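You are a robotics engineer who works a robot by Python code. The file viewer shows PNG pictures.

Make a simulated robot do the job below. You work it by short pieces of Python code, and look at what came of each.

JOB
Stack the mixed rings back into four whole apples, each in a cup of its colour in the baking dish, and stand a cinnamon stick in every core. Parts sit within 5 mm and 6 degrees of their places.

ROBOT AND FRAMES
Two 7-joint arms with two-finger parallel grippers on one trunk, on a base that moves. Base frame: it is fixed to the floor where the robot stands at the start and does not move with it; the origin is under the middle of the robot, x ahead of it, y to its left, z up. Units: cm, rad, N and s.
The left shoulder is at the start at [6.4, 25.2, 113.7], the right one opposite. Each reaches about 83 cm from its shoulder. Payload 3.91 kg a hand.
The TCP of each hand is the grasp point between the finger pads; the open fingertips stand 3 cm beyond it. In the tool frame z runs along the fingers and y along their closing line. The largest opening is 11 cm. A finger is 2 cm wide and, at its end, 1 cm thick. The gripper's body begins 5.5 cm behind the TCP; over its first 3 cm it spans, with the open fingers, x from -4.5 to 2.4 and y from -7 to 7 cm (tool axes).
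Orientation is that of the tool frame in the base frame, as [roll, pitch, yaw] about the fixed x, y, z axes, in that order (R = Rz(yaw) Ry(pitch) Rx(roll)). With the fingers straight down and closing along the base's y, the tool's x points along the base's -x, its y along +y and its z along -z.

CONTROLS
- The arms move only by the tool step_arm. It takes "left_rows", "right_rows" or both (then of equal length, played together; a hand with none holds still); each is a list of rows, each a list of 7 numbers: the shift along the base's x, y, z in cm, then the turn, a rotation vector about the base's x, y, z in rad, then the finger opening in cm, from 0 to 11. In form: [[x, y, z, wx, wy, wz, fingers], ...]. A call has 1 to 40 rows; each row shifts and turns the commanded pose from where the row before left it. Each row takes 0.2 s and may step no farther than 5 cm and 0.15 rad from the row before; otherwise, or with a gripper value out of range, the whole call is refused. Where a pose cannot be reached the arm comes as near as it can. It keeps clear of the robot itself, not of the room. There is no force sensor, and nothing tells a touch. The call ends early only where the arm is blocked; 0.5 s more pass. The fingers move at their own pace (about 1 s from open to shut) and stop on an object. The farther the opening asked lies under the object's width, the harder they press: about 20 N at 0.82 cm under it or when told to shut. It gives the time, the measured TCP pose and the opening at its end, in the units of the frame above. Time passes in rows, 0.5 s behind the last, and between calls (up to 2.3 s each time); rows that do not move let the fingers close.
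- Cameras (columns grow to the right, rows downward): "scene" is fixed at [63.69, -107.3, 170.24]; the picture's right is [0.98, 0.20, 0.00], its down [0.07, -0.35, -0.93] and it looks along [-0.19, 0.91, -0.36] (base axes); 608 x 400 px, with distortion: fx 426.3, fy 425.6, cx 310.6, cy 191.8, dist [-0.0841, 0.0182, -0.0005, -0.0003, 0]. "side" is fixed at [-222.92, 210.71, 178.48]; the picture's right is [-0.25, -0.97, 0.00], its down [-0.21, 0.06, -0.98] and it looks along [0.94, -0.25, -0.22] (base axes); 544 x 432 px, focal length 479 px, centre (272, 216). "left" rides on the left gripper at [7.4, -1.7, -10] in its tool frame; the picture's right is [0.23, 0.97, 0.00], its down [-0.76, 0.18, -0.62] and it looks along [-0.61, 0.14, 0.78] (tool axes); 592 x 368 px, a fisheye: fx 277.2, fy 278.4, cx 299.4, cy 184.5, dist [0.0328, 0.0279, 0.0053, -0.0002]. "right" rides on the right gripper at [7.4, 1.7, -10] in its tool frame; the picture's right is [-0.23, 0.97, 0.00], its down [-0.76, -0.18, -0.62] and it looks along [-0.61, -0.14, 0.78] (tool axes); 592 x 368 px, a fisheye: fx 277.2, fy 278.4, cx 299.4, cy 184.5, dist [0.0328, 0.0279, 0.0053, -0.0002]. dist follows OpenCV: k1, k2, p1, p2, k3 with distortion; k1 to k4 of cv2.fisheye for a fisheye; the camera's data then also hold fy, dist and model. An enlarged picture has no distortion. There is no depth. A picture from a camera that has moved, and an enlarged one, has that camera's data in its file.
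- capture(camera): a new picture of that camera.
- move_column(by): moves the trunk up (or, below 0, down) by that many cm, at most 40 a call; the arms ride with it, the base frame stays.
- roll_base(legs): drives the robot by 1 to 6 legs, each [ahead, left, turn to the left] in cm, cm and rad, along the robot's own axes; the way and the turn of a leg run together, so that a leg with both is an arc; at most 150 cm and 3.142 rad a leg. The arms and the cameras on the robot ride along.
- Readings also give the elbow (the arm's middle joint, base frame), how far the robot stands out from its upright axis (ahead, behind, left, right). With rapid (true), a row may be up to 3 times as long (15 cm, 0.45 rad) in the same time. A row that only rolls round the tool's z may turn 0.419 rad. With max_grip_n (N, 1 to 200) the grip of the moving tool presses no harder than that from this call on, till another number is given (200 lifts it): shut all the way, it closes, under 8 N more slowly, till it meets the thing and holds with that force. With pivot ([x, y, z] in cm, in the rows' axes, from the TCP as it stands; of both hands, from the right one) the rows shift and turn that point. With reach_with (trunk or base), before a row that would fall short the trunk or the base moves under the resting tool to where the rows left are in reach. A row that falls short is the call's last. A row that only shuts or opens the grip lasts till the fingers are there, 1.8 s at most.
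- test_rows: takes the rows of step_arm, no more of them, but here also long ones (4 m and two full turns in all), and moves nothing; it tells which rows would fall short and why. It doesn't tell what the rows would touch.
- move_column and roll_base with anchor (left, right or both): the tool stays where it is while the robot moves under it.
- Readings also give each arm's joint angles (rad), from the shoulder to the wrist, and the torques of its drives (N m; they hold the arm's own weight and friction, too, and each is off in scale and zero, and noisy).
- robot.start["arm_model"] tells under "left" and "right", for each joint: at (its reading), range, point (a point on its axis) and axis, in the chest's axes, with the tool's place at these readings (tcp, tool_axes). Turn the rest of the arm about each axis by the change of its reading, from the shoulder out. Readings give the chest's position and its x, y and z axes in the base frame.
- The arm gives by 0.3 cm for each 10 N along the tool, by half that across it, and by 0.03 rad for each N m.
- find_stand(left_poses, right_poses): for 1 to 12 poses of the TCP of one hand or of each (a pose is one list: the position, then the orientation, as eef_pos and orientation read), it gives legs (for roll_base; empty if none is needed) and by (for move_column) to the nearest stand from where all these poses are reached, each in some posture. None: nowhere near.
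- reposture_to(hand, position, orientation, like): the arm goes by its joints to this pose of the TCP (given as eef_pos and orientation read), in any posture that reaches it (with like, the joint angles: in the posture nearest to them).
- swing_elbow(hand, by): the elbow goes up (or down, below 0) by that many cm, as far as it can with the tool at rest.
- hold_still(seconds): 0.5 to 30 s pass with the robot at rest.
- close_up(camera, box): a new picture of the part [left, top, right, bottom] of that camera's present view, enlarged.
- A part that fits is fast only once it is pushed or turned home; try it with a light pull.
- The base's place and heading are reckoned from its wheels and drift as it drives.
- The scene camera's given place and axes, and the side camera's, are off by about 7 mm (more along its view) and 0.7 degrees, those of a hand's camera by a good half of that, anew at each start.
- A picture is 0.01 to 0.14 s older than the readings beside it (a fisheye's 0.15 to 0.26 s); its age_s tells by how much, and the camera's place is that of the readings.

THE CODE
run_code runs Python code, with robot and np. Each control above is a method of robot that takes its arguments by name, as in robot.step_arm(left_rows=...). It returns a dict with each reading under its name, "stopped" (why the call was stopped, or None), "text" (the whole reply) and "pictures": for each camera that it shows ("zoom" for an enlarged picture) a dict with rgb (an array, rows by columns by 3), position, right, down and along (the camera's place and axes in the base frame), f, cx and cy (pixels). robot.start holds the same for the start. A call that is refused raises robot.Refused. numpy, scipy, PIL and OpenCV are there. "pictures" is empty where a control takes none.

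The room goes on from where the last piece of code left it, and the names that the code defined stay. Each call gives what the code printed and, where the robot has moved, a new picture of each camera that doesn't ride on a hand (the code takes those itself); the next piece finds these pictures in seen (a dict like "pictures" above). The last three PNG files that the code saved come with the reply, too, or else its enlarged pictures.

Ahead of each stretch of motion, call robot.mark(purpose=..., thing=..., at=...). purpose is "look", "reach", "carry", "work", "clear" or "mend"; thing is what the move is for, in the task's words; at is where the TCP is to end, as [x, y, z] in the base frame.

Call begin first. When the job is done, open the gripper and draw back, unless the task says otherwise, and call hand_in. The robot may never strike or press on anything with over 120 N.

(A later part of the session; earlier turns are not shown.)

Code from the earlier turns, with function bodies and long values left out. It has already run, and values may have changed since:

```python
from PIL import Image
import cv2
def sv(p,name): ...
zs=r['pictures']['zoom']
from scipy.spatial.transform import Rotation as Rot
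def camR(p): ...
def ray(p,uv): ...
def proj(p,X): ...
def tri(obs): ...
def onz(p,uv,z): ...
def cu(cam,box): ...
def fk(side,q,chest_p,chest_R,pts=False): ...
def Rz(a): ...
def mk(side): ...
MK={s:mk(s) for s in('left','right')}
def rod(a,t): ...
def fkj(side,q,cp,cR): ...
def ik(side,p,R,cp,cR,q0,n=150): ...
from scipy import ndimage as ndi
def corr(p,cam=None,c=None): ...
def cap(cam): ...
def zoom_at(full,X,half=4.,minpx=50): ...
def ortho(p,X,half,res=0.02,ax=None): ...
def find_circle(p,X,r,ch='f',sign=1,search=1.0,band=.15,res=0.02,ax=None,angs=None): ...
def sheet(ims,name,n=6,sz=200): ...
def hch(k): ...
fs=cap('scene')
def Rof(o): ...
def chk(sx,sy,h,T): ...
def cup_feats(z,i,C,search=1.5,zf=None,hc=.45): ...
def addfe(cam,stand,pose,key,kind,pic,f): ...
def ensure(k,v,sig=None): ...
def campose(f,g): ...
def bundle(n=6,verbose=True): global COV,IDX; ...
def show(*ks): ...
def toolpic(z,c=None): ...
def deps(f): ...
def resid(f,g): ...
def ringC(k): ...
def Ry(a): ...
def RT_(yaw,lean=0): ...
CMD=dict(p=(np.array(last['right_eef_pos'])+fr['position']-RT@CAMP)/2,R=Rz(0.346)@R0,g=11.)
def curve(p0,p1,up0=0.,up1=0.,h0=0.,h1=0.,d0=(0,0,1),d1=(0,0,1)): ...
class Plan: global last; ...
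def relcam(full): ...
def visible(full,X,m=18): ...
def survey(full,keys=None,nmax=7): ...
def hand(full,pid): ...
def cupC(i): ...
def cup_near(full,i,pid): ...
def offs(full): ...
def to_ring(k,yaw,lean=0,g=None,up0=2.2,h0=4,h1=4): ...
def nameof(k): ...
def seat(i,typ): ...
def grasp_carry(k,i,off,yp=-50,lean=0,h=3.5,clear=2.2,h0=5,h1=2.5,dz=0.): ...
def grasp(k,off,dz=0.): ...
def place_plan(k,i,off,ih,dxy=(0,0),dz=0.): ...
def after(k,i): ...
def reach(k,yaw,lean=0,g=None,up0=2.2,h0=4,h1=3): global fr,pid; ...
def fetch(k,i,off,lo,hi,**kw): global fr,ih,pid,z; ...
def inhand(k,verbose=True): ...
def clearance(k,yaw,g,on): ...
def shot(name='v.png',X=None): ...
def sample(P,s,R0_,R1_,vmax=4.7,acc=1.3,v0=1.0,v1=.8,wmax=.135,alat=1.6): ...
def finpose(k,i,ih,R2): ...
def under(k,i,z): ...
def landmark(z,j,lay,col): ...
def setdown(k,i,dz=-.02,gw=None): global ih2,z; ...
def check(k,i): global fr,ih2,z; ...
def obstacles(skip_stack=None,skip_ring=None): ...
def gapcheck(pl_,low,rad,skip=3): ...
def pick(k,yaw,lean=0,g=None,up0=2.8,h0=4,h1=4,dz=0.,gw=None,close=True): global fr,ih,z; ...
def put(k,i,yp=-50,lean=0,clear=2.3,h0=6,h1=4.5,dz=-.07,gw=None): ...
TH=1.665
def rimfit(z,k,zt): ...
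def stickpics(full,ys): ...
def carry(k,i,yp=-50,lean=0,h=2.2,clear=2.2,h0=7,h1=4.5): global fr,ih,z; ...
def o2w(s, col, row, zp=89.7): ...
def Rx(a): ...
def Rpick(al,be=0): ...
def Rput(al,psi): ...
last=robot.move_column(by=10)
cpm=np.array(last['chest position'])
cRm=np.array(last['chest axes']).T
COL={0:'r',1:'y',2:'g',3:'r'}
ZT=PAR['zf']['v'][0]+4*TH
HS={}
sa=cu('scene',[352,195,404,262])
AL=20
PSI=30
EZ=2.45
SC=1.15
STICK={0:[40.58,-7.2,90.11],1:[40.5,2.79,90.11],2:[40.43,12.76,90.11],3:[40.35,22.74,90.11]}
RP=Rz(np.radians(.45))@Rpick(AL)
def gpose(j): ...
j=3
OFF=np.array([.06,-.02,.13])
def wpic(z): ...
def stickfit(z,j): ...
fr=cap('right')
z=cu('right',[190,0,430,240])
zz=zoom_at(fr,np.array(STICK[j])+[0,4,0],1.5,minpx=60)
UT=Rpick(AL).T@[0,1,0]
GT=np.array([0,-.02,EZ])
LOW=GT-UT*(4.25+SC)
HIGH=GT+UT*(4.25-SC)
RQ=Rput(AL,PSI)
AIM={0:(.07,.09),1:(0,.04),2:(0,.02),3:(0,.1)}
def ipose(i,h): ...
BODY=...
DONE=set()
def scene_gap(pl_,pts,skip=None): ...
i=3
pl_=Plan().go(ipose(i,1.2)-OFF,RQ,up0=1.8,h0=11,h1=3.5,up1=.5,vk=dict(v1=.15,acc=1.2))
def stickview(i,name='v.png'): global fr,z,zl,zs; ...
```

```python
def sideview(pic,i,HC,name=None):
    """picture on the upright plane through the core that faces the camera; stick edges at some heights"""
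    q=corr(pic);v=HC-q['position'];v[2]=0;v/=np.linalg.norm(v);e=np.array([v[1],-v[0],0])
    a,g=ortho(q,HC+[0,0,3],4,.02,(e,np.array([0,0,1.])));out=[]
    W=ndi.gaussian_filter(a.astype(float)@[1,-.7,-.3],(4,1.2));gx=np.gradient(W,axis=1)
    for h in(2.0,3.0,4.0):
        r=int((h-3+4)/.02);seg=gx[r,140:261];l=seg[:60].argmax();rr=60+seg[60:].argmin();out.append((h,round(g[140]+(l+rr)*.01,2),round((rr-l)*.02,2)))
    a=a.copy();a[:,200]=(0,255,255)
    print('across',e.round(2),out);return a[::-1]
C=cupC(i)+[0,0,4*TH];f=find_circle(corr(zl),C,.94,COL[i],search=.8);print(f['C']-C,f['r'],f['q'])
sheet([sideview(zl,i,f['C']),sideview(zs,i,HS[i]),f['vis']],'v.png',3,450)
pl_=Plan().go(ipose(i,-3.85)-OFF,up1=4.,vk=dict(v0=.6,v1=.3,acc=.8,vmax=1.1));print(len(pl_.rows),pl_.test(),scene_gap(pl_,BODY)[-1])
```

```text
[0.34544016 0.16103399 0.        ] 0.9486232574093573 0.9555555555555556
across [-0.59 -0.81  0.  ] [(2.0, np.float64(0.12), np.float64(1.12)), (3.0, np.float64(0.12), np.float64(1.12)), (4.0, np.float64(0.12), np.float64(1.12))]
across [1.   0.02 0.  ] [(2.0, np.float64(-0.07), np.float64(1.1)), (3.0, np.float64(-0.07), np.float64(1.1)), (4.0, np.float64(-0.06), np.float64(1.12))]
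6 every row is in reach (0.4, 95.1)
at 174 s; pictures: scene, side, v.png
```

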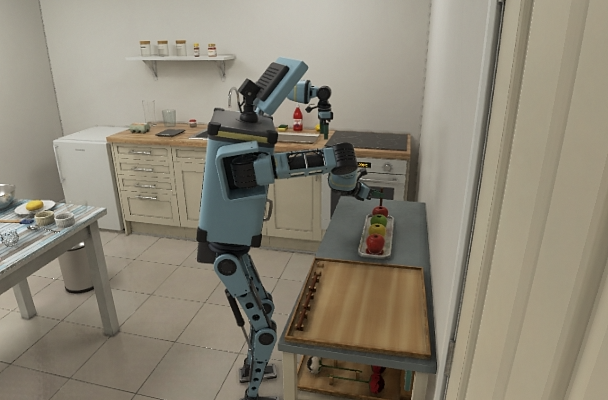

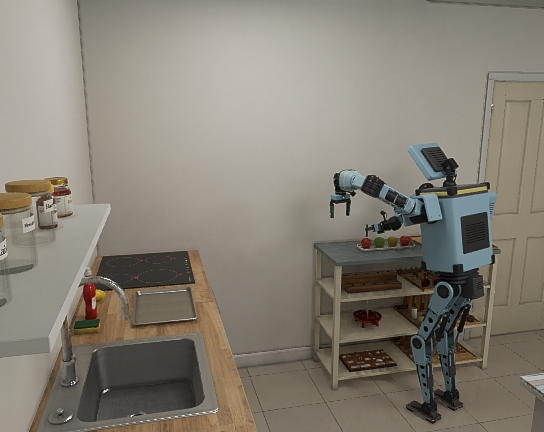

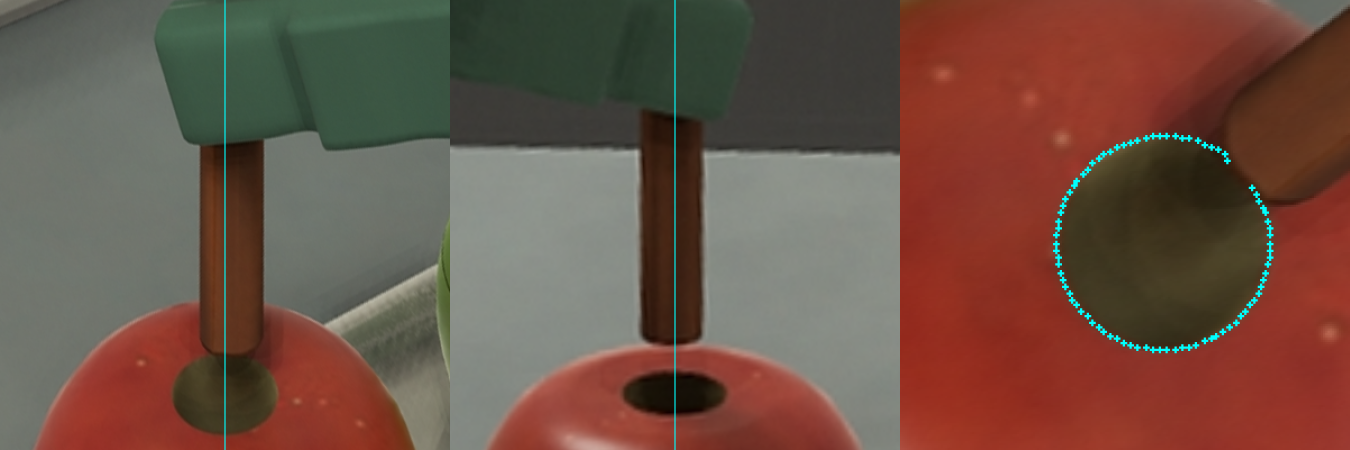

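```python
def insert(i,d=(0,0)):
    Plan().go(ipose(i,-3.85)-OFF+[d[0],d[1],0],up1=4.,vk=dict(v0=.6,v1=.3,acc=.8,vmax=1.1)).wait(2).grip(2.6).run();DONE.add(i)
insert(i,(.04,.04));stickview(i)
```

```text
9 rows; t 176.1 cmd [57.63 69.51 97.33] off [-0.01  0.13  0.06] [0.0001 0.0009 0.0009] gap 2.57 elbow [44.33, 39.67, 126.52] q [1.871, -0.119, -2.428, 1.504, -2.862, 1.115, 2.361] chest z 125.25
off read [-0.01  0.13  0.06] cam [ 0.19 -0.04  0.12] fk [0.09 0.09 0.3 ]
at 176 s; pictures: scene, side, v.png
```

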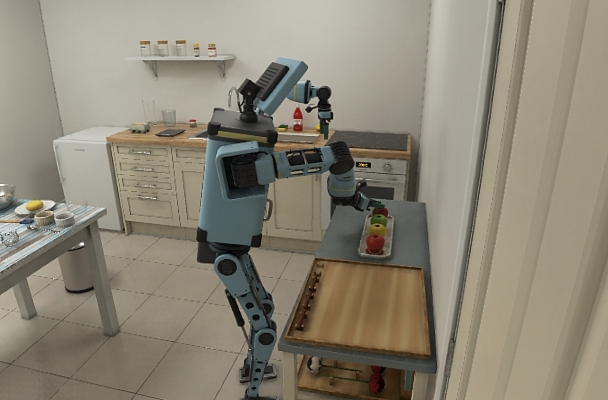

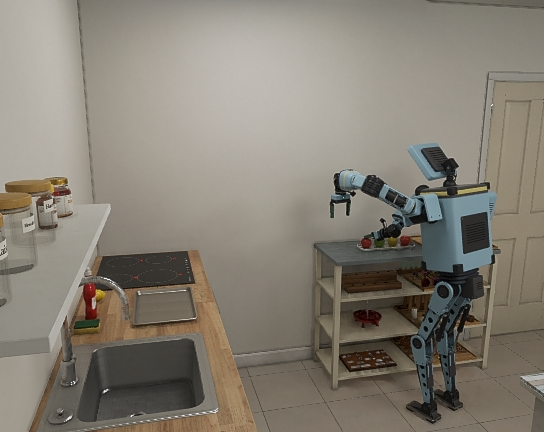

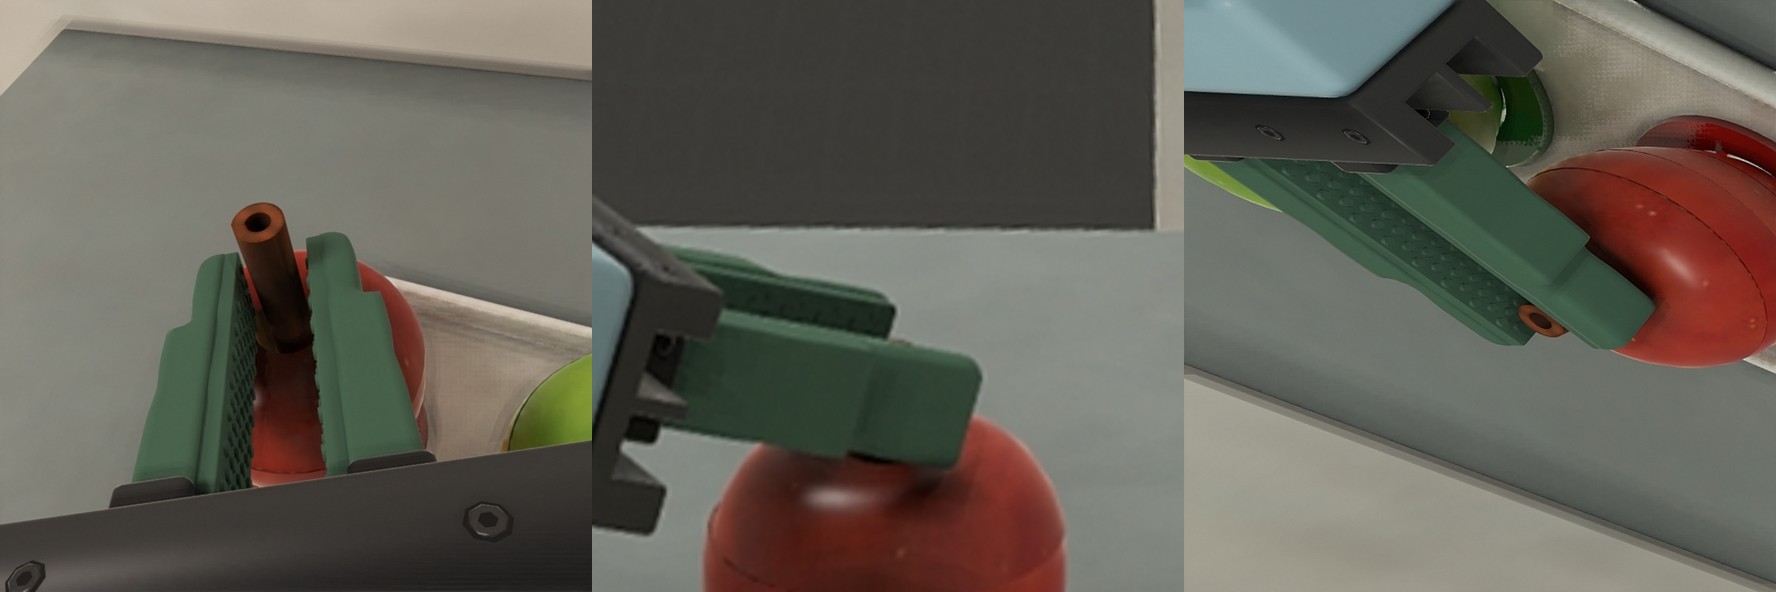

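```python
def pickstick(j):
    global fr,z,f
    d0=-RQ[:,2]+[0,0,.35];d0/=np.linalg.norm(d0)
    pl_=Plan().go(gpose(j)-OFF,RP,2.1,gat=.25,up0=2.6,d0=d0,h0=5,h1=6,up1=3.0,vk=dict(v1=.2,acc=1.1)).wait(1).grip(.35)
    gp=scene_gap(pl_,BODY);print(gp)
    assert min(a for a,b in gp[3:])>1.2
    robot.mark(purpose='reach',thing='cinnamon stick',at=[float(v) for v in gpose(j)])
    pl_.run()
    fr=cap('right');offs(fr);z=cu('right',[190,0,430,240]);z['cam']='right';shot('v1.png')
    zz=zoom_at(fr,np.array(STICK[j])+[0,4,0],1.5,minpx=60);f=stickfit(zz,j)
def dishview(name='v.png'):
    global sa,zl
    sa=cu('scene',[354,198,404,260]);sa['cam']='scene'
    fl=cap('left');zl=zoom_at(fl,cupC(3)+[0,-4,6],9)
    Image.fromarray(np.hstack([cv2.resize(sa['rgb'],(906,592)),zl['rgb']])).save(name)
j=2;pickstick(j);dishview()
```

```text
[(0.5, 95.7), (1.2, 96.9), (2.2, 97.6), (2.9, 97.8), (3.0, 97.7), (4.1, 97.6), (4.4, 97.4), (5.2, 97.2), (6.4, 97.0), (6.6, 96.8), (7.6, 96.6), (9.8, 96.4), (12.8, 96.1), (15.4, 95.6), (15.6, 95.0), (16.4, 94.2), (17.3, 93.3), (18.1, 91.9), (18.0, 90.3), (17.7, 89.4), (17.6, 89.1), (17.6, 89.1), (17.6, 89.1)]
23 rows; t 181.5 cmd [40.26 14.77 92.28] off [ 0.15 -0.16  0.14] [-0.0019  0.0005 -0.0029] gap 1.04 elbow [32.34, -5.61, 123.2] q [1.709, 1.445, -2.128, 2.391, -2.098, 1.529, -0.176] chest z 125.28
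off read [ 0.15 -0.16  0.14] cam [ 0.15 -0.05  0.11] fk [0.01 0.02 0.01]
end hole [-0.03  0.    0.08] 0.279 1.0
at 181 s; pictures: scene, side, v1.png, v.png
```

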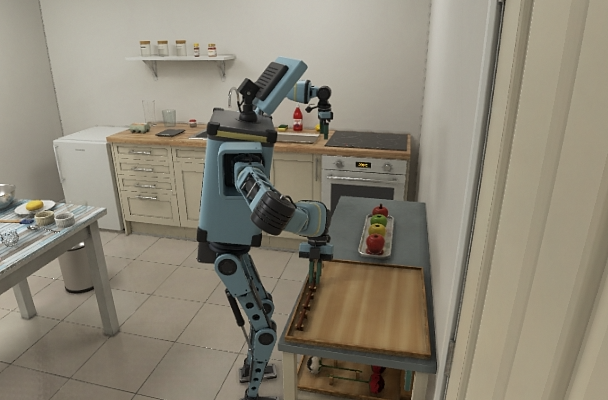

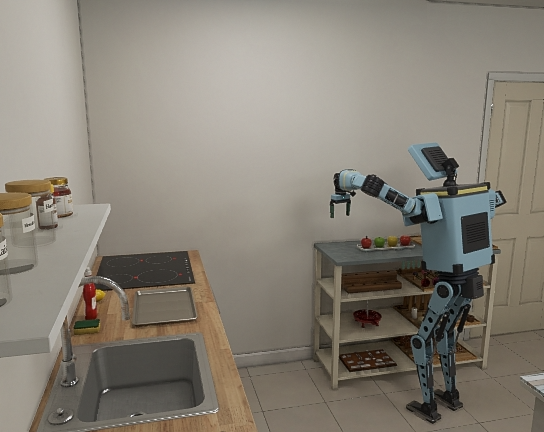

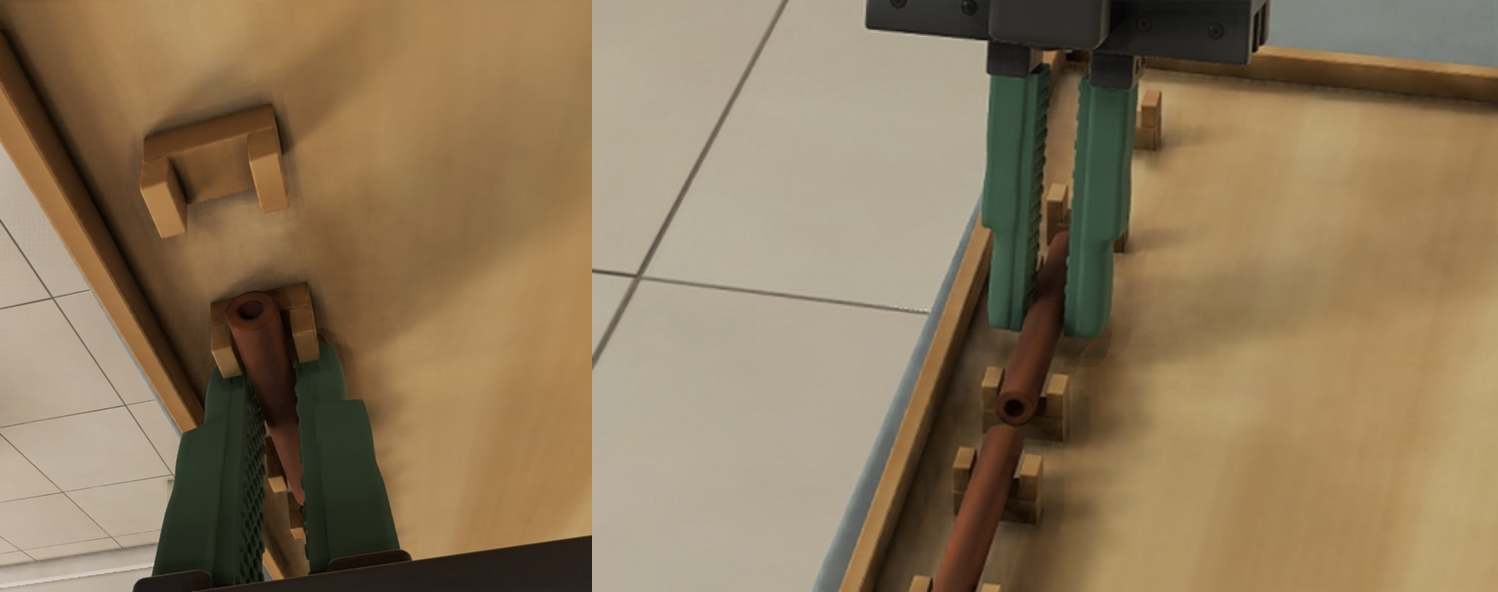

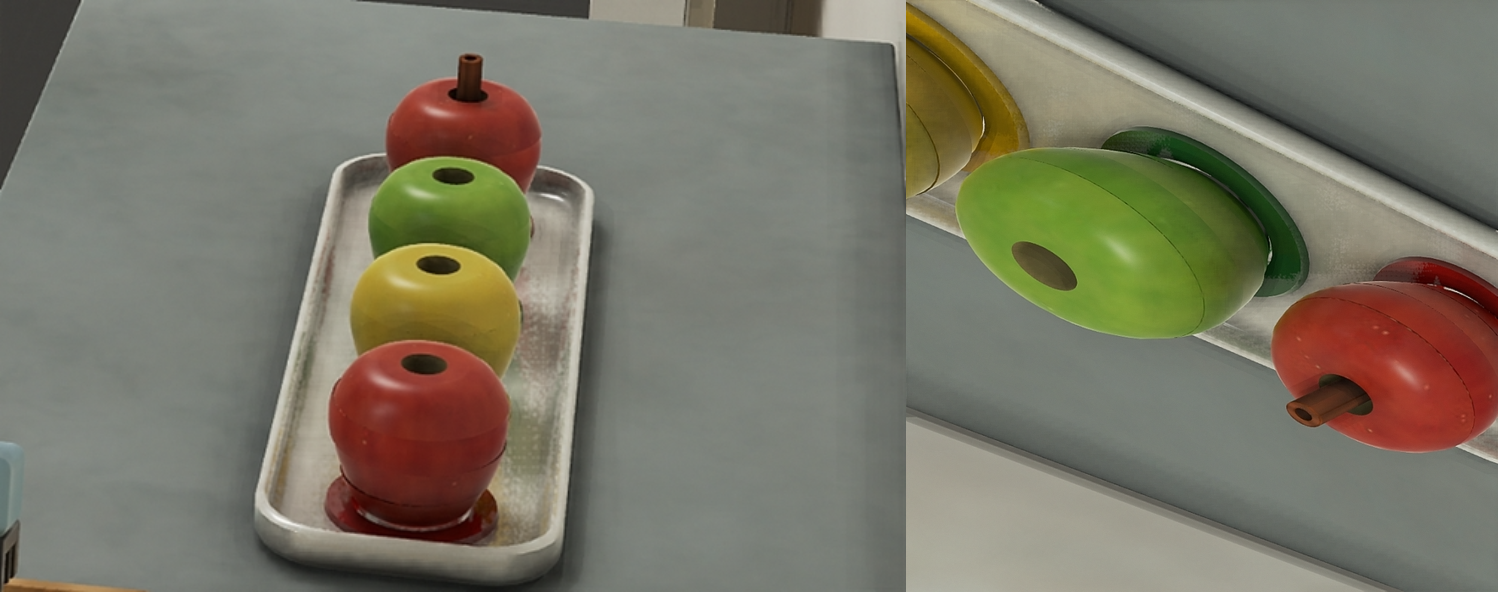

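```python
def carrystick(i,h0=11):
    pl_=Plan().go(ipose(i,1.2)-OFF+[.03,.02,0],RQ,up0=1.8,h0=h0,h1=3.5,up1=.5,vk=dict(v1=.15,acc=1.2));pl_.add(pl_.p-[0,0,.02],pl_.R,pl_.g)
    a=scene_gap(pl_,np.array([LOW,HIGH]));b=scene_gap(pl_,BODY);print(a,b)
    assert min(x for x,_ in a)>1.0 and min(x for x,_ in b)>2 and .95<last['right_finger_gap']<1.2
    robot.mark(purpose='carry',thing='cinnamon stick',at=[float(v) for v in ipose(i,-3.85)])
    pl_.run();stickview(i)
    ims=[sideview(zs,i,HS[i])]
    if zl is not None:
        C=cupC(i)+[0,0,4*TH];f=find_circle(corr(zl),C,.94,COL[i],search=.9)
        if f: print((f['C']-C).round(2),f['r'].round(3),round(f['q'],2));ims.append(sideview(zl,i,f['C']))
    sheet(ims,'v2.png',2,450)
i=2;carrystick(i)
```

```text
[(27.9, 91.1), (27.7, 93.2), (25.9, 95.1), (22.9, 96.4), (19.8, 97.2), (16.9, 97.6), (14.3, 97.9), (12.3, 98.0), (11.0, 98.1), (9.1, 98.2), (6.5, 98.2), (5.1, 98.2), (5.0, 98.2), (3.2, 98.1), (3.0, 98.0), (2.9, 97.9), (2.6, 97.6), (2.2, 97.3), (1.5, 96.6), (1.2, 96.3), (1.2, 96.2)] [(17.7, 90.1), (18.0, 92.1), (17.7, 94.3), (17.1, 96.1), (17.0, 97.5), (17.0, 98.5), (14.0, 99.1), (11.3, 99.6), (9.3, 100.1), (8.1, 100.5), (7.2, 100.9), (7.1, 101.2), (7.1, 101.5), (6.9, 101.8), (7.1, 101.9), (6.8, 101.9), (6.7, 101.8), (6.4, 101.3), (5.8, 100.5), (5.4, 100.2), (5.4, 100.1)]
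Traceback (most recent call last):
  File "code67", line 13, in <module>
    i=2;carrystick(i)
        ~~~~~~~~~~^^^
  File "code67", line 7, in carrystick
    pl_.run();stickview(i)
    ~~~~~~~^^
  File "code23", line 39, in run
    if 'every row is in reach' not in t: raise Exception(t)
                                         ^^^^^^^^^^^^^^^^^^
Exception: right hand would fall short: row 16, 18 (row 16: joint 5 at its end (1 is at the shoulder); short by 2.2 cm and 0.087 rad; another posture of the arm reaches the last pose; with reach_with the robot looks for a place from which the rows are in reach)
at 181 s; pictures: scene, side
```

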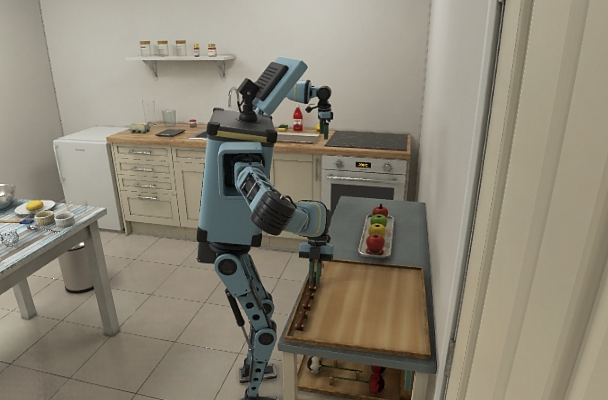

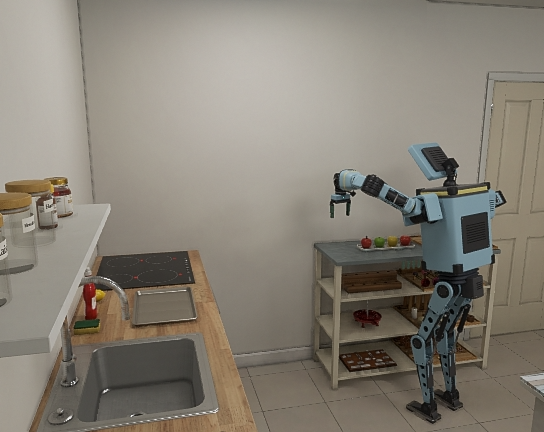

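```python
for psi in(-15,0,10,20,40,50,60,75):
    RQ=Rput(AL,psi)
    pl_=Plan().go(ipose(i,1.2)-OFF,RQ,up0=1.8,h0=11,h1=3.5,up1=.5,vk=dict(v1=.15,acc=1.2));n=len(pl_.rows)
    pl_.go(ipose(i,-3.85)-OFF,up1=4.,vk=dict(v0=.6,v1=.3,acc=.8,vmax=1.1))
    print(psi,n,scene_gap(pl_,BODY,skip=i)[-1],pl_.test()[:170])
for psi in(0,15,30,45,60):
  for ii in(2,1,0):
    RQ=Rput(AL,psi);q,e,ps=ik('right',ipose(ii,-3.85),RQ,cpm,cRm,np.array([1.8,.3,-2.2,1.8,-2.7,1.1,2.0]),n=400);print(psi,ii,round(e,1),q.round(2),ps[3].round(0))
```

```text
-15 23 (3.8, 95.1) every row is in reach
0 22 (4.4, 95.1) every row is in reach
10 21 (4.2, 95.1) every row is in reach
20 20 (2.9, 95.1) every row is in reach
40 19 (2.0, 95.1) right hand would fall short: row 15, 16, 17, 18, 21, 22, 23, 24 (row 15: joint 5 at its end (1 is at the shoulder); short by 1.8 cm and 0.07 rad; another posture of the a
50 19 (1.1, 95.1) right hand would fall short: row 18 (row 18: joint 5 at its end (1 is at the shoulder); short by 0.5 cm and 0.017 rad; another posture of the arm reaches the last pose; w
60 18 (0.0, 95.1) every row is in reach
75 18 (0.0, 95.1) every row is in reach
0 2 0.0 [ 1.68  0.02 -2.15  1.57 -2.73  1.67  2.24] [ 46.  36. 121.]
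0 1 0.0 [ 1.72  0.26 -2.22  1.88 -2.83  1.73  2.32] [ 48.  28. 122.]
0 0 0.1 [ 1.92  0.34 -2.54  2.11 -2.83  1.69  2.58] [ 48.  25. 128.]
15 2 0.0 [ 1.82  0.07 -2.33  1.73 -2.83  1.45  2.33] [ 47.  34. 125.]
15 1 1.3 [ 1.97  0.15 -2.54  1.99 -2.83  1.48  2.54] [ 47.  31. 130.]
15 0 5.6 [ 2.01  0.36 -2.54  2.16 -2.83  1.53  2.46] [ 48.  24. 131.]
30 2 3.0 [ 2.01 -0.02 -2.54  1.81 -2.83  1.21  2.49] [ 45.  36. 131.]
30 1 6.7 [ 2.07  0.17 -2.54  2.03 -2.83  1.29  2.43] [ 47.  30. 133.]
30 0 10.5 [ 2.14  0.47 -2.54  2.2  -2.83  1.23  2.24] [ 47.  20. 134.]
45 2 8.2 [ 2.1   0.01 -2.54  1.82 -2.83  0.97  2.37] [ 45.  35. 134.]
45 1 11.4 [ 2.18  0.3  -2.54  2.03 -2.83  0.93  2.19] [ 47.  26. 136.]
45 0 0.0 [ 0.26  0.83 -0.45  2.12 -2.83  0.55  0.5 ] [ 28.   2. 102.]
60 2 0.0 [ 0.9   0.6  -1.09  1.78 -2.83  0.49  0.63] [ 40.  14. 104.]
60 1 0.0 [ 0.87  0.89 -1.12  1.93 -2.83  0.35  0.73] [ 38.   5. 108.]
60 0 0.0 [ 0.79  1.16 -1.11  1.99 -2.83  0.14  0.79] [ 35.  -1. 113.]
at 181 s; pictures: scene, side
```

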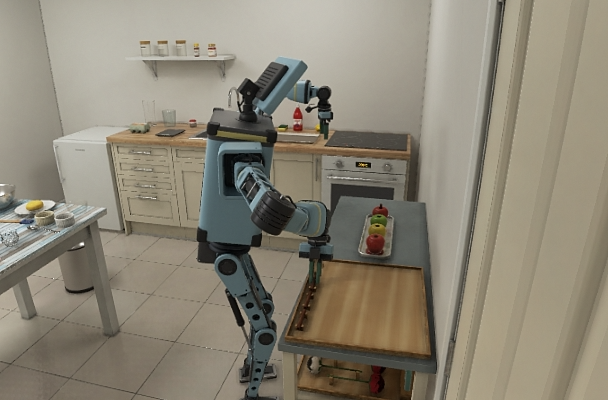

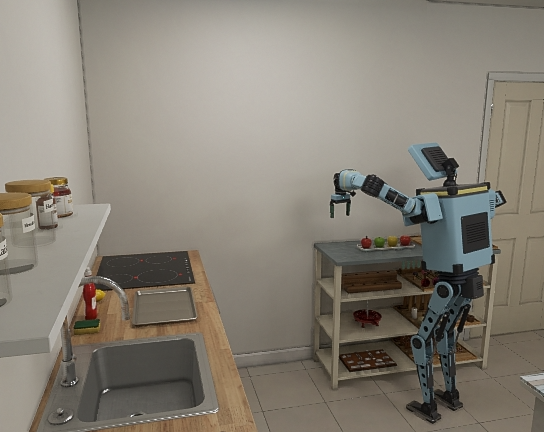

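```python
RQ=Rput(AL,0);carrystick(i)
```

```text
[(27.9, 91.1), (27.6, 93.2), (25.9, 95.1), (23.3, 96.4), (20.4, 97.2), (17.7, 97.7), (15.3, 98.0), (13.2, 98.2), (11.6, 98.3), (10.6, 98.3), (9.5, 98.4), (7.2, 98.4), (5.7, 98.3), (5.4, 98.3), (4.1, 98.3), (3.2, 98.2), (3.2, 98.1), (2.8, 97.9), (2.5, 97.6), (2.2, 97.3), (1.5, 96.6), (1.2, 96.3), (1.2, 96.2)] [(17.7, 90.1), (18.0, 92.1), (17.6, 94.3), (17.0, 95.8), (16.8, 97.1), (16.8, 98.0), (15.6, 98.7), (13.2, 99.2), (11.1, 99.6), (9.5, 100.0), (8.5, 100.4), (7.8, 100.7), (7.5, 101.0), (7.0, 101.3), (6.7, 101.6), (6.7, 101.8), (6.8, 101.9), (6.8, 101.9), (6.7, 101.7), (6.4, 101.2), (5.8, 100.5), (5.4, 100.2), (5.4, 100.1)]
23 rows; t 186.6 cmd [ 57.13  60.97 102.36] off [0.16 0.11 0.03] [0.0002 0.0027 0.0006] gap 1.04 elbow [46.17, 35.63, 125.03] q [1.812, 0.035, -2.119, 1.656, -2.632, 1.686, 2.217] chest z 125.15
off read [0.16 0.11 0.03] cam [ 0.11 -0.08  0.18] fk [0.12 0.17 0.69]
across [1.   0.03 0.  ] [(2.0, np.float64(0.37), np.float64(1.22)), (3.0, np.float64(0.46), np.float64(1.24)), (4.0, np.float64(0.26), np.float64(0.6))]
[0.3 0.1 0. ] 0.944 0.96
across [-0.7  -0.71  0.  ] [(2.0, np.float64(0.07), np.float64(1.14)), (3.0, np.float64(0.07), np.float64(1.14)), (4.0, np.float64(0.07), np.float64(1.14))]
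at 187 s; pictures: scene, side, v.png, v2.png
```

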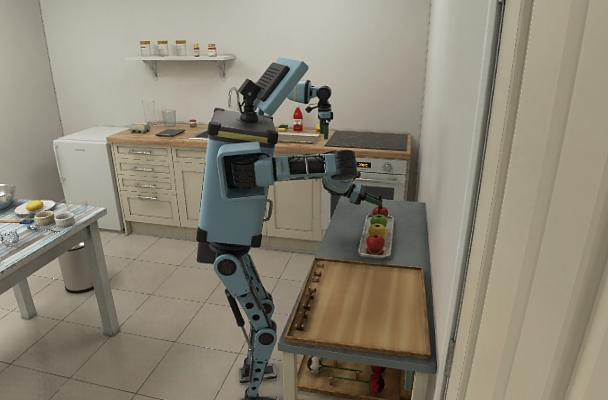

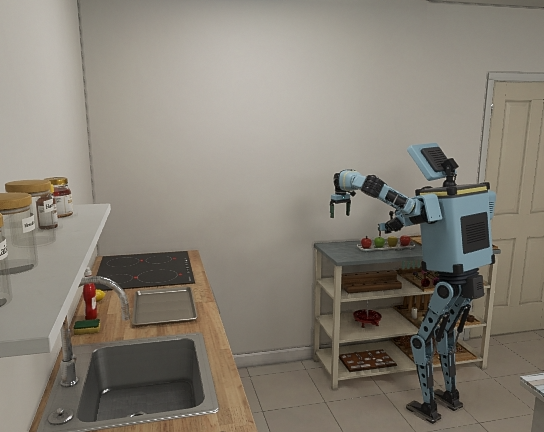

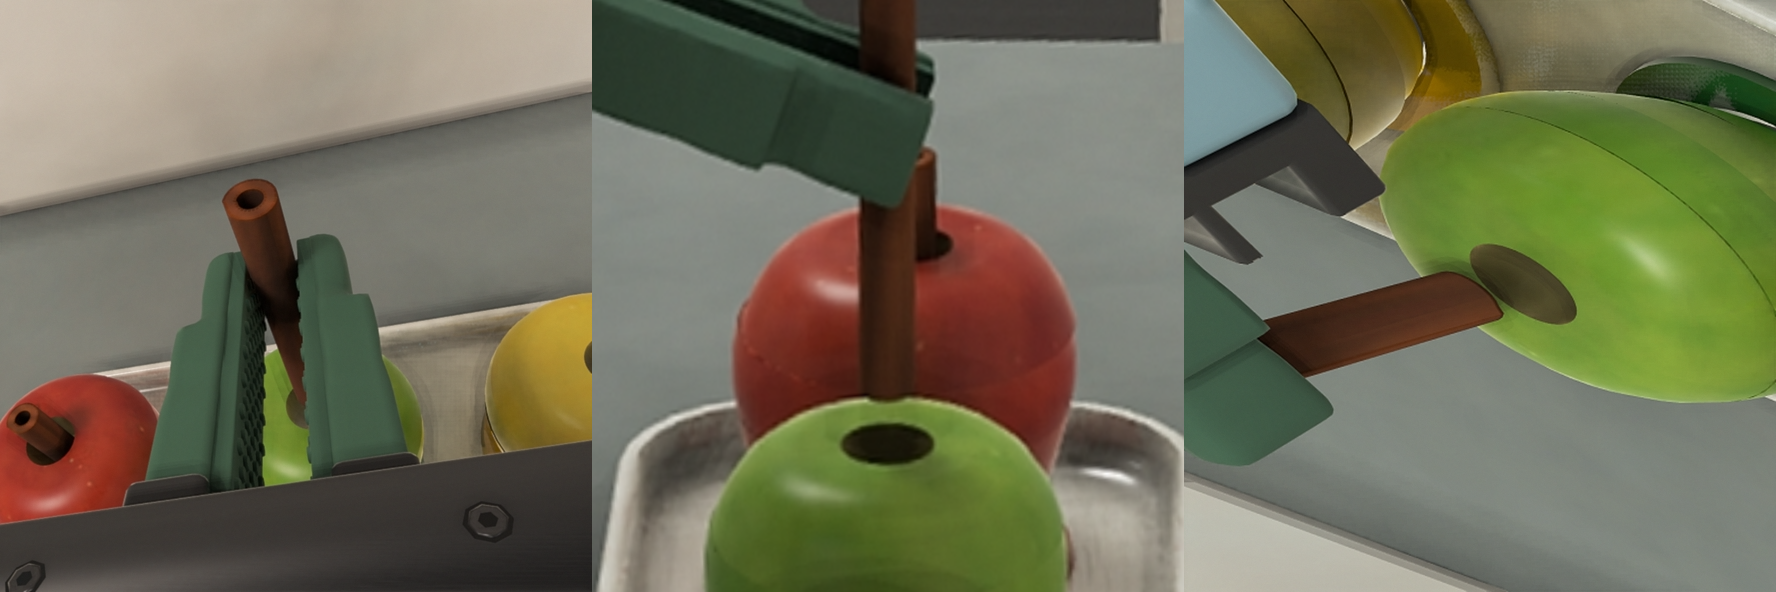

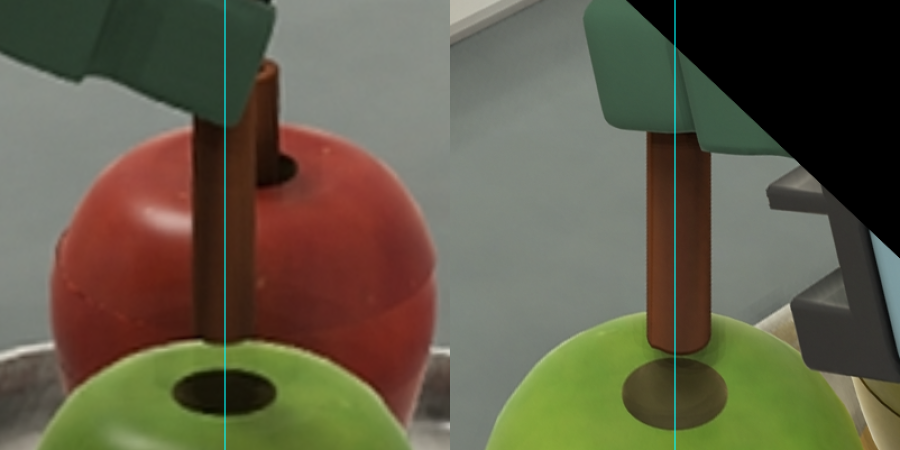

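```python
insert(i,(.03,.05))
j=1;pickstick(j);dishview()
i=1;RQ_old=RQ
for psi in(-20,-15,-10,-5,0,10):
    RQ=Rput(AL,psi)
    pl_=Plan().go(ipose(i,1.2)-OFF,RQ,up0=1.8,h0=11,h1=3.5,up1=.5,vk=dict(v1=.15,acc=1.2));n=len(pl_.rows)
    pl_.go(ipose(i,-3.85)-OFF,up1=4.,vk=dict(v0=.6,v1=.3,acc=.8,vmax=1.1))
    print(psi,n,scene_gap(pl_,BODY,skip=i)[-1],pl_.test()[:170])
```

```text
9 rows; t 188.6 cmd [57.13 61.   97.33] off [ 0.08 -0.07  0.13] [0.0009 0.0027 0.0004] gap 2.57 elbow [46.01, 36.47, 121.51] q [1.709, 0.005, -2.169, 1.569, -2.7, 1.656, 2.258] chest z 125.15
[(0.5, 95.7), (1.2, 96.7), (1.9, 97.5), (2.5, 97.7), (3.2, 97.7), (3.7, 97.7), (4.7, 97.5), (5.5, 97.4), (5.7, 97.2), (6.6, 97.0), (8.2, 96.8), (10.6, 96.6), (13.4, 96.5), (16.4, 96.3), (18.7, 96.1), (19.4, 95.7), (20.4, 95.2), (21.9, 94.6), (23.5, 94.0), (24.9, 93.1), (25.7, 91.7), (25.3, 90.3), (25.1, 89.4), (25.1, 89.1), (25.1, 89.1), (25.1, 89.1)]
Traceback (most recent call last):
  File "code70", line 3, in <module>
    j=1;pickstick(j);dishview()
        ~~~~~~~~~^^^
  File "code66", line 9, in pickstick
    pl_.run()
    ~~~~~~~^^
  File "code23", line 39, in run
    if 'every row is in reach' not in t: raise Exception(t)
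                                         ^^^^^^^^^^^^^^^^^^
Exception: right hand would fall short: row 11, 12, 13, 14, 15, 16, 17, 18 (row 11: joint 4 at its end (1 is at the shoulder); short by 3.5 cm and 0.122 rad; another posture of the arm reaches the last pose; with reach_with the robot looks for a place from which the rows are in reach)
at 189 s; pictures: scene, side
```

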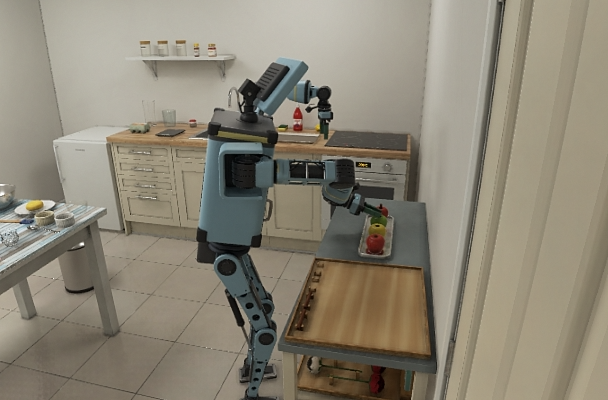

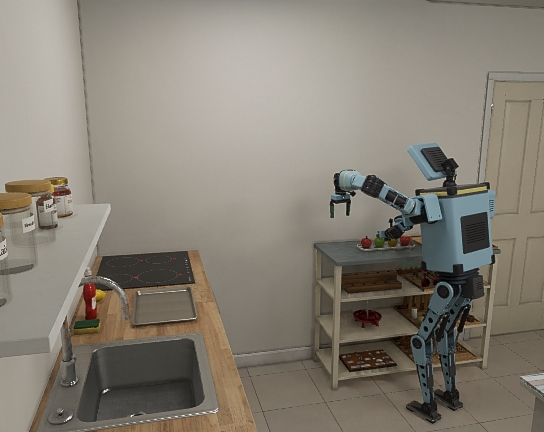

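```python
_curve=curve
def curve(p0,p1,bow=0.,bz=0.,**k):
    P,u=_curve(p0,p1,**k);w=(4*u*(1-u))
    return P+np.outer(w,[bow,0,bz]),u
SH=cpm+cRm@[2,-25.2,0]
def wristmin(pl_):
    p=CMD['p'].copy();R=CMD['R'].copy();m=99
    for row in pl_.rows:
        p=p+row[:3];R=Rot.from_rotvec(row[3:6]).as_matrix()@R;m=min(m,np.linalg.norm(p-R[:,2]*19-SH))
    return round(m,1)
RQ=RQ_cur=CMD['R'].copy()
def pickplan(j,bow,bz=0):
    d0=-CMD['R'][:,2]+[0,0,.5];d0/=np.linalg.norm(d0)
    return Plan().go(gpose(j)-OFF,RP,2.1,gat=.25,up0=2.8,d0=d0,h0=4,h1=5,up1=3.0,bow=bow,bz=bz,vk=dict(v1=.2,acc=1.1)).wait(1).grip(.35)
for bow in(4,6,7,8):
    pl_=pickplan(1,bow);gp=scene_gap(pl_,BODY);print(bow,wristmin(pl_),len(pl_.rows),[a for a,b in gp][:14],pl_.test()[:150])
dishview()
```

```text
4 27.7 26 [0.5, 1.2, 1.7, 1.8, 2.6, 3.0, 2.7, 3.1, 3.3, 3.7, 4.5, 6.9, 10.1, 13.8] every row is in reach
6 29.3 26 [0.5, 1.2, 1.7, 1.7, 2.2, 2.7, 2.4, 2.5, 2.3, 2.3, 3.2, 5.5, 8.9, 12.7] every row is in reach
7 29.7 26 [0.5, 1.2, 1.6, 1.6, 2.0, 2.6, 2.4, 2.3, 2.0, 1.9, 2.8, 4.9, 8.3, 12.3] every row is in reach
8 29.8 26 [0.5, 1.2, 1.6, 1.4, 1.8, 2.6, 2.4, 2.3, 1.9, 1.8, 2.5, 4.4, 7.9, 11.8] every row is in reach
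at 189 s; pictures: scene, side, v.png
```

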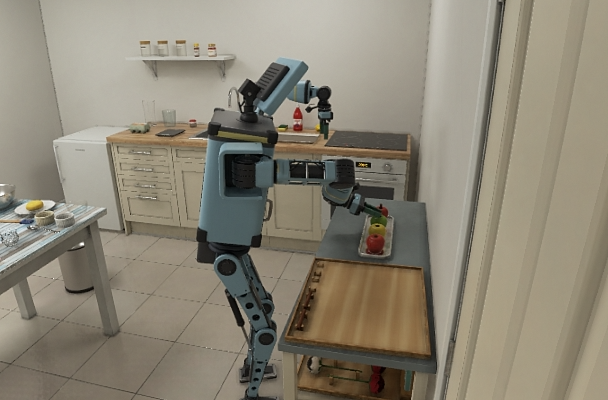

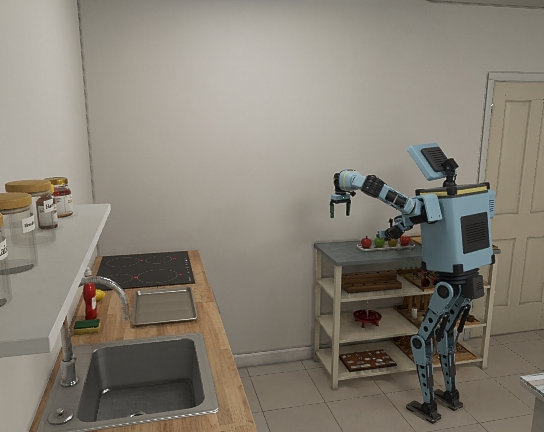

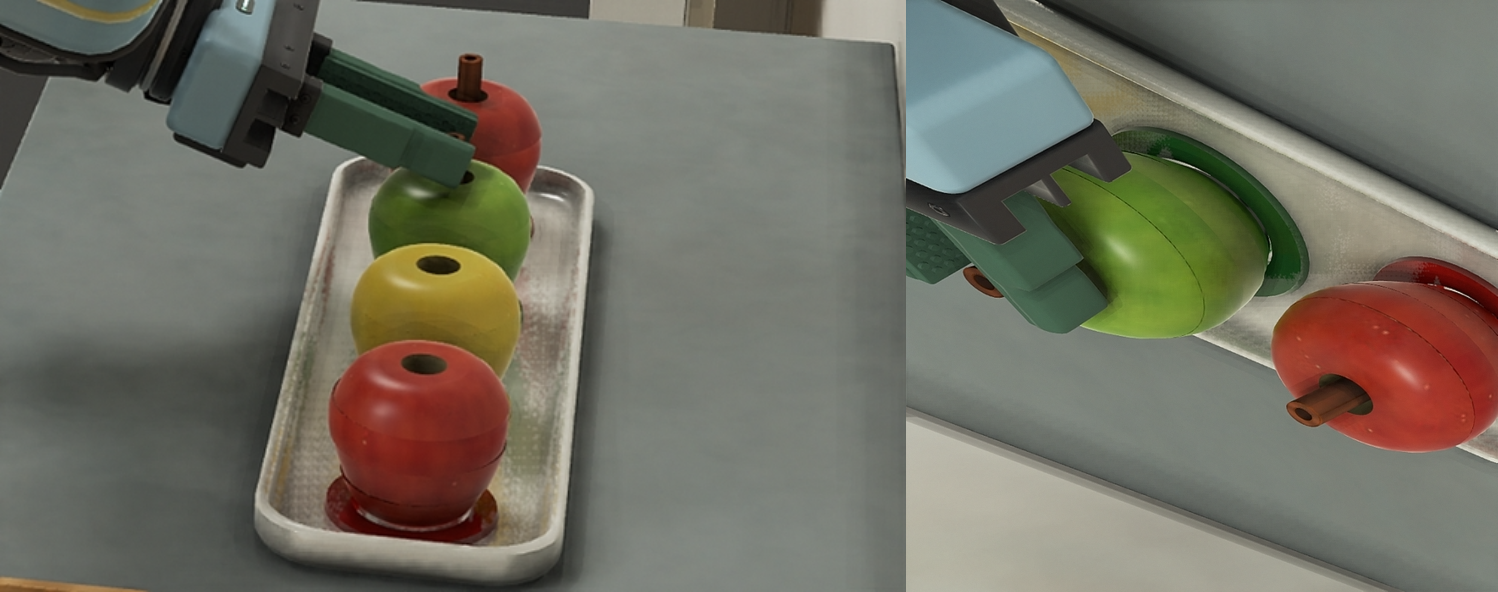

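```python
rg=MK['right'][5]
def bestmargin(p,R):
    best=None
    for q1 in(1.5,1.8,2.1):
      for q3 in(-1.8,-2.1,-2.35):
        q,e,ps=ik('right',p,R,cpm,cRm,np.array([q1,.3,q3,1.9,-2.6,1.5,2.2]),n=200)
        m=np.minimum(q-rg[:,0],rg[:,1]-q).min()
        if e<.1 and (best is None or m>best[0]): best=(m,q)
    return None if best is None else (round(best[0],2),best[1].round(2).tolist())
for al in(20,30):
  for ii in(1,0):
    for psi in(-15,-5,5,15):
        R=Rput(al,psi);print(al,ii,psi,bestmargin(cupC(ii)+[0,0,4*TH+1.55]-R[:,2]*EZ,R))
```

```text
20 1 -15 (np.float64(0.2), [1.78, 0.08, -2.28, 1.71, -2.49, 1.81, 2.49])
20 1 -5 (np.float64(0.23), [1.82, 0.13, -2.33, 1.83, -2.63, 1.72, 2.47])
20 1 5 (np.float64(0.07), [1.85, 0.2, -2.4, 1.93, -2.79, 1.63, 2.46])
20 1 15 None
20 0 -15 (np.float64(0.17), [1.83, 0.3, -2.38, 1.98, -2.61, 1.84, 2.58])
20 0 -5 (np.float64(0.09), [1.87, 0.35, -2.46, 2.07, -2.78, 1.75, 2.55])
20 0 5 None
20 0 15 None
30 1 -15 (np.float64(0.32), [1.83, 0.14, -2.22, 1.75, -2.39, 1.68, 2.43])
30 1 -5 (np.float64(0.31), [1.82, 0.24, -2.21, 1.86, -2.56, 1.62, 2.34])
30 1 5 (np.float64(0.21), [1.91, 0.26, -2.33, 1.95, -2.65, 1.47, 2.36])
30 1 15 (np.float64(0.06), [1.94, 0.33, -2.39, 2.01, -2.81, 1.34, 2.33])
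30 0 -15 (np.float64(0.28), [1.84, 0.41, -2.26, 2.02, -2.55, 1.72, 2.45])
30 0 -5 (np.float64(0.17), [1.88, 0.47, -2.34, 2.1, -2.69, 1.62, 2.4])
30 0 5 (np.float64(0.03), [1.98, 0.49, -2.48, 2.17, -2.83, 1.47, 2.41])
30 0 15 None
at 189 s; pictures: none, as the robot has not moved
```

```python
def pickstick(j,bow,bz=0):
    global fr,z,f
    pl_=pickplan(j,bow,bz);gp=scene_gap(pl_,BODY);assert min(a for a,b in gp[3:])>1.2
    robot.mark(purpose='reach',thing='cinnamon stick',at=[float(v) for v in gpose(j)])
    pl_.run()
    fr=cap('right');offs(fr);z=cu('right',[190,0,430,240]);z['cam']='right';shot('v1.png')
    zz=zoom_at(fr,np.array(STICK[j])+[0,4,0],1.5,minpx=60);f=stickfit(zz,j)
j=1;pickstick(j,5,.5);dishview()
i=1;RQ=Rput(AL,-10)
def carryplan(i,bow,h0=8):
    pl_=Plan().go(ipose(i,1.2)-OFF+[.03,.03,0],RQ,up0=1.8,h0=h0,h1=3.5,up1=.5,bow=bow,vk=dict(v1=.15,acc=1.2));pl_.add(pl_.p-[0,0,.02],pl_.R,pl_.g);return pl_
for bow in(5,7,9):
    pl_=carryplan(i,bow);print(bow,wristmin(pl_),[a for a,b in scene_gap(pl_,np.array([LOW,HIGH]))][8:],min(a for a,b in scene_gap(pl_,BODY)))
    pl_.go(ipose(i,-3.85)-OFF,up1=4.,vk=dict(v0=.6,v1=.3,acc=.8,vmax=1.1));print(pl_.test()[:170])
```

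```text
26 rows; t 194.6 cmd [40.33  4.8  92.28] off [ 0.08 -0.1   0.21] [ 0.0011  0.0015 -0.0012] gap 1.05 elbow [21.33, -9.66, 122.87] q [1.815, 1.81, -2.164, 2.323, -2.175, 1.48, -0.59] chest z 124.97
off read [ 0.08 -0.1   0.21] cam [ 0.17 -0.13  0.12] fk [0.25 0.08 0.62]
end hole [-0.03  0.    0.03] 0.276 1.0
5 29.1 [15.0, 12.8, 11.1, 10.0, 7.2, 4.2, 2.6, 2.6, 2.7, 2.7, 2.5, 2.2, 1.6, 1.2, 1.2] 5.4
every row is in reach
7 29.9 [14.6, 12.5, 10.9, 9.9, 6.8, 3.9, 2.6, 2.6, 2.7, 2.7, 2.5, 2.2, 1.6, 1.2, 1.2] 5.3
every row is in reach
9 30.2 [15.4, 13.3, 11.6, 10.5, 8.4, 5.5, 3.1, 2.6, 2.7, 2.7, 2.6, 2.4, 2.2, 1.5, 1.2, 1.2] 5.3
every row is in reach
at 195 s; pictures: scene, side, v1.png, v.png
```

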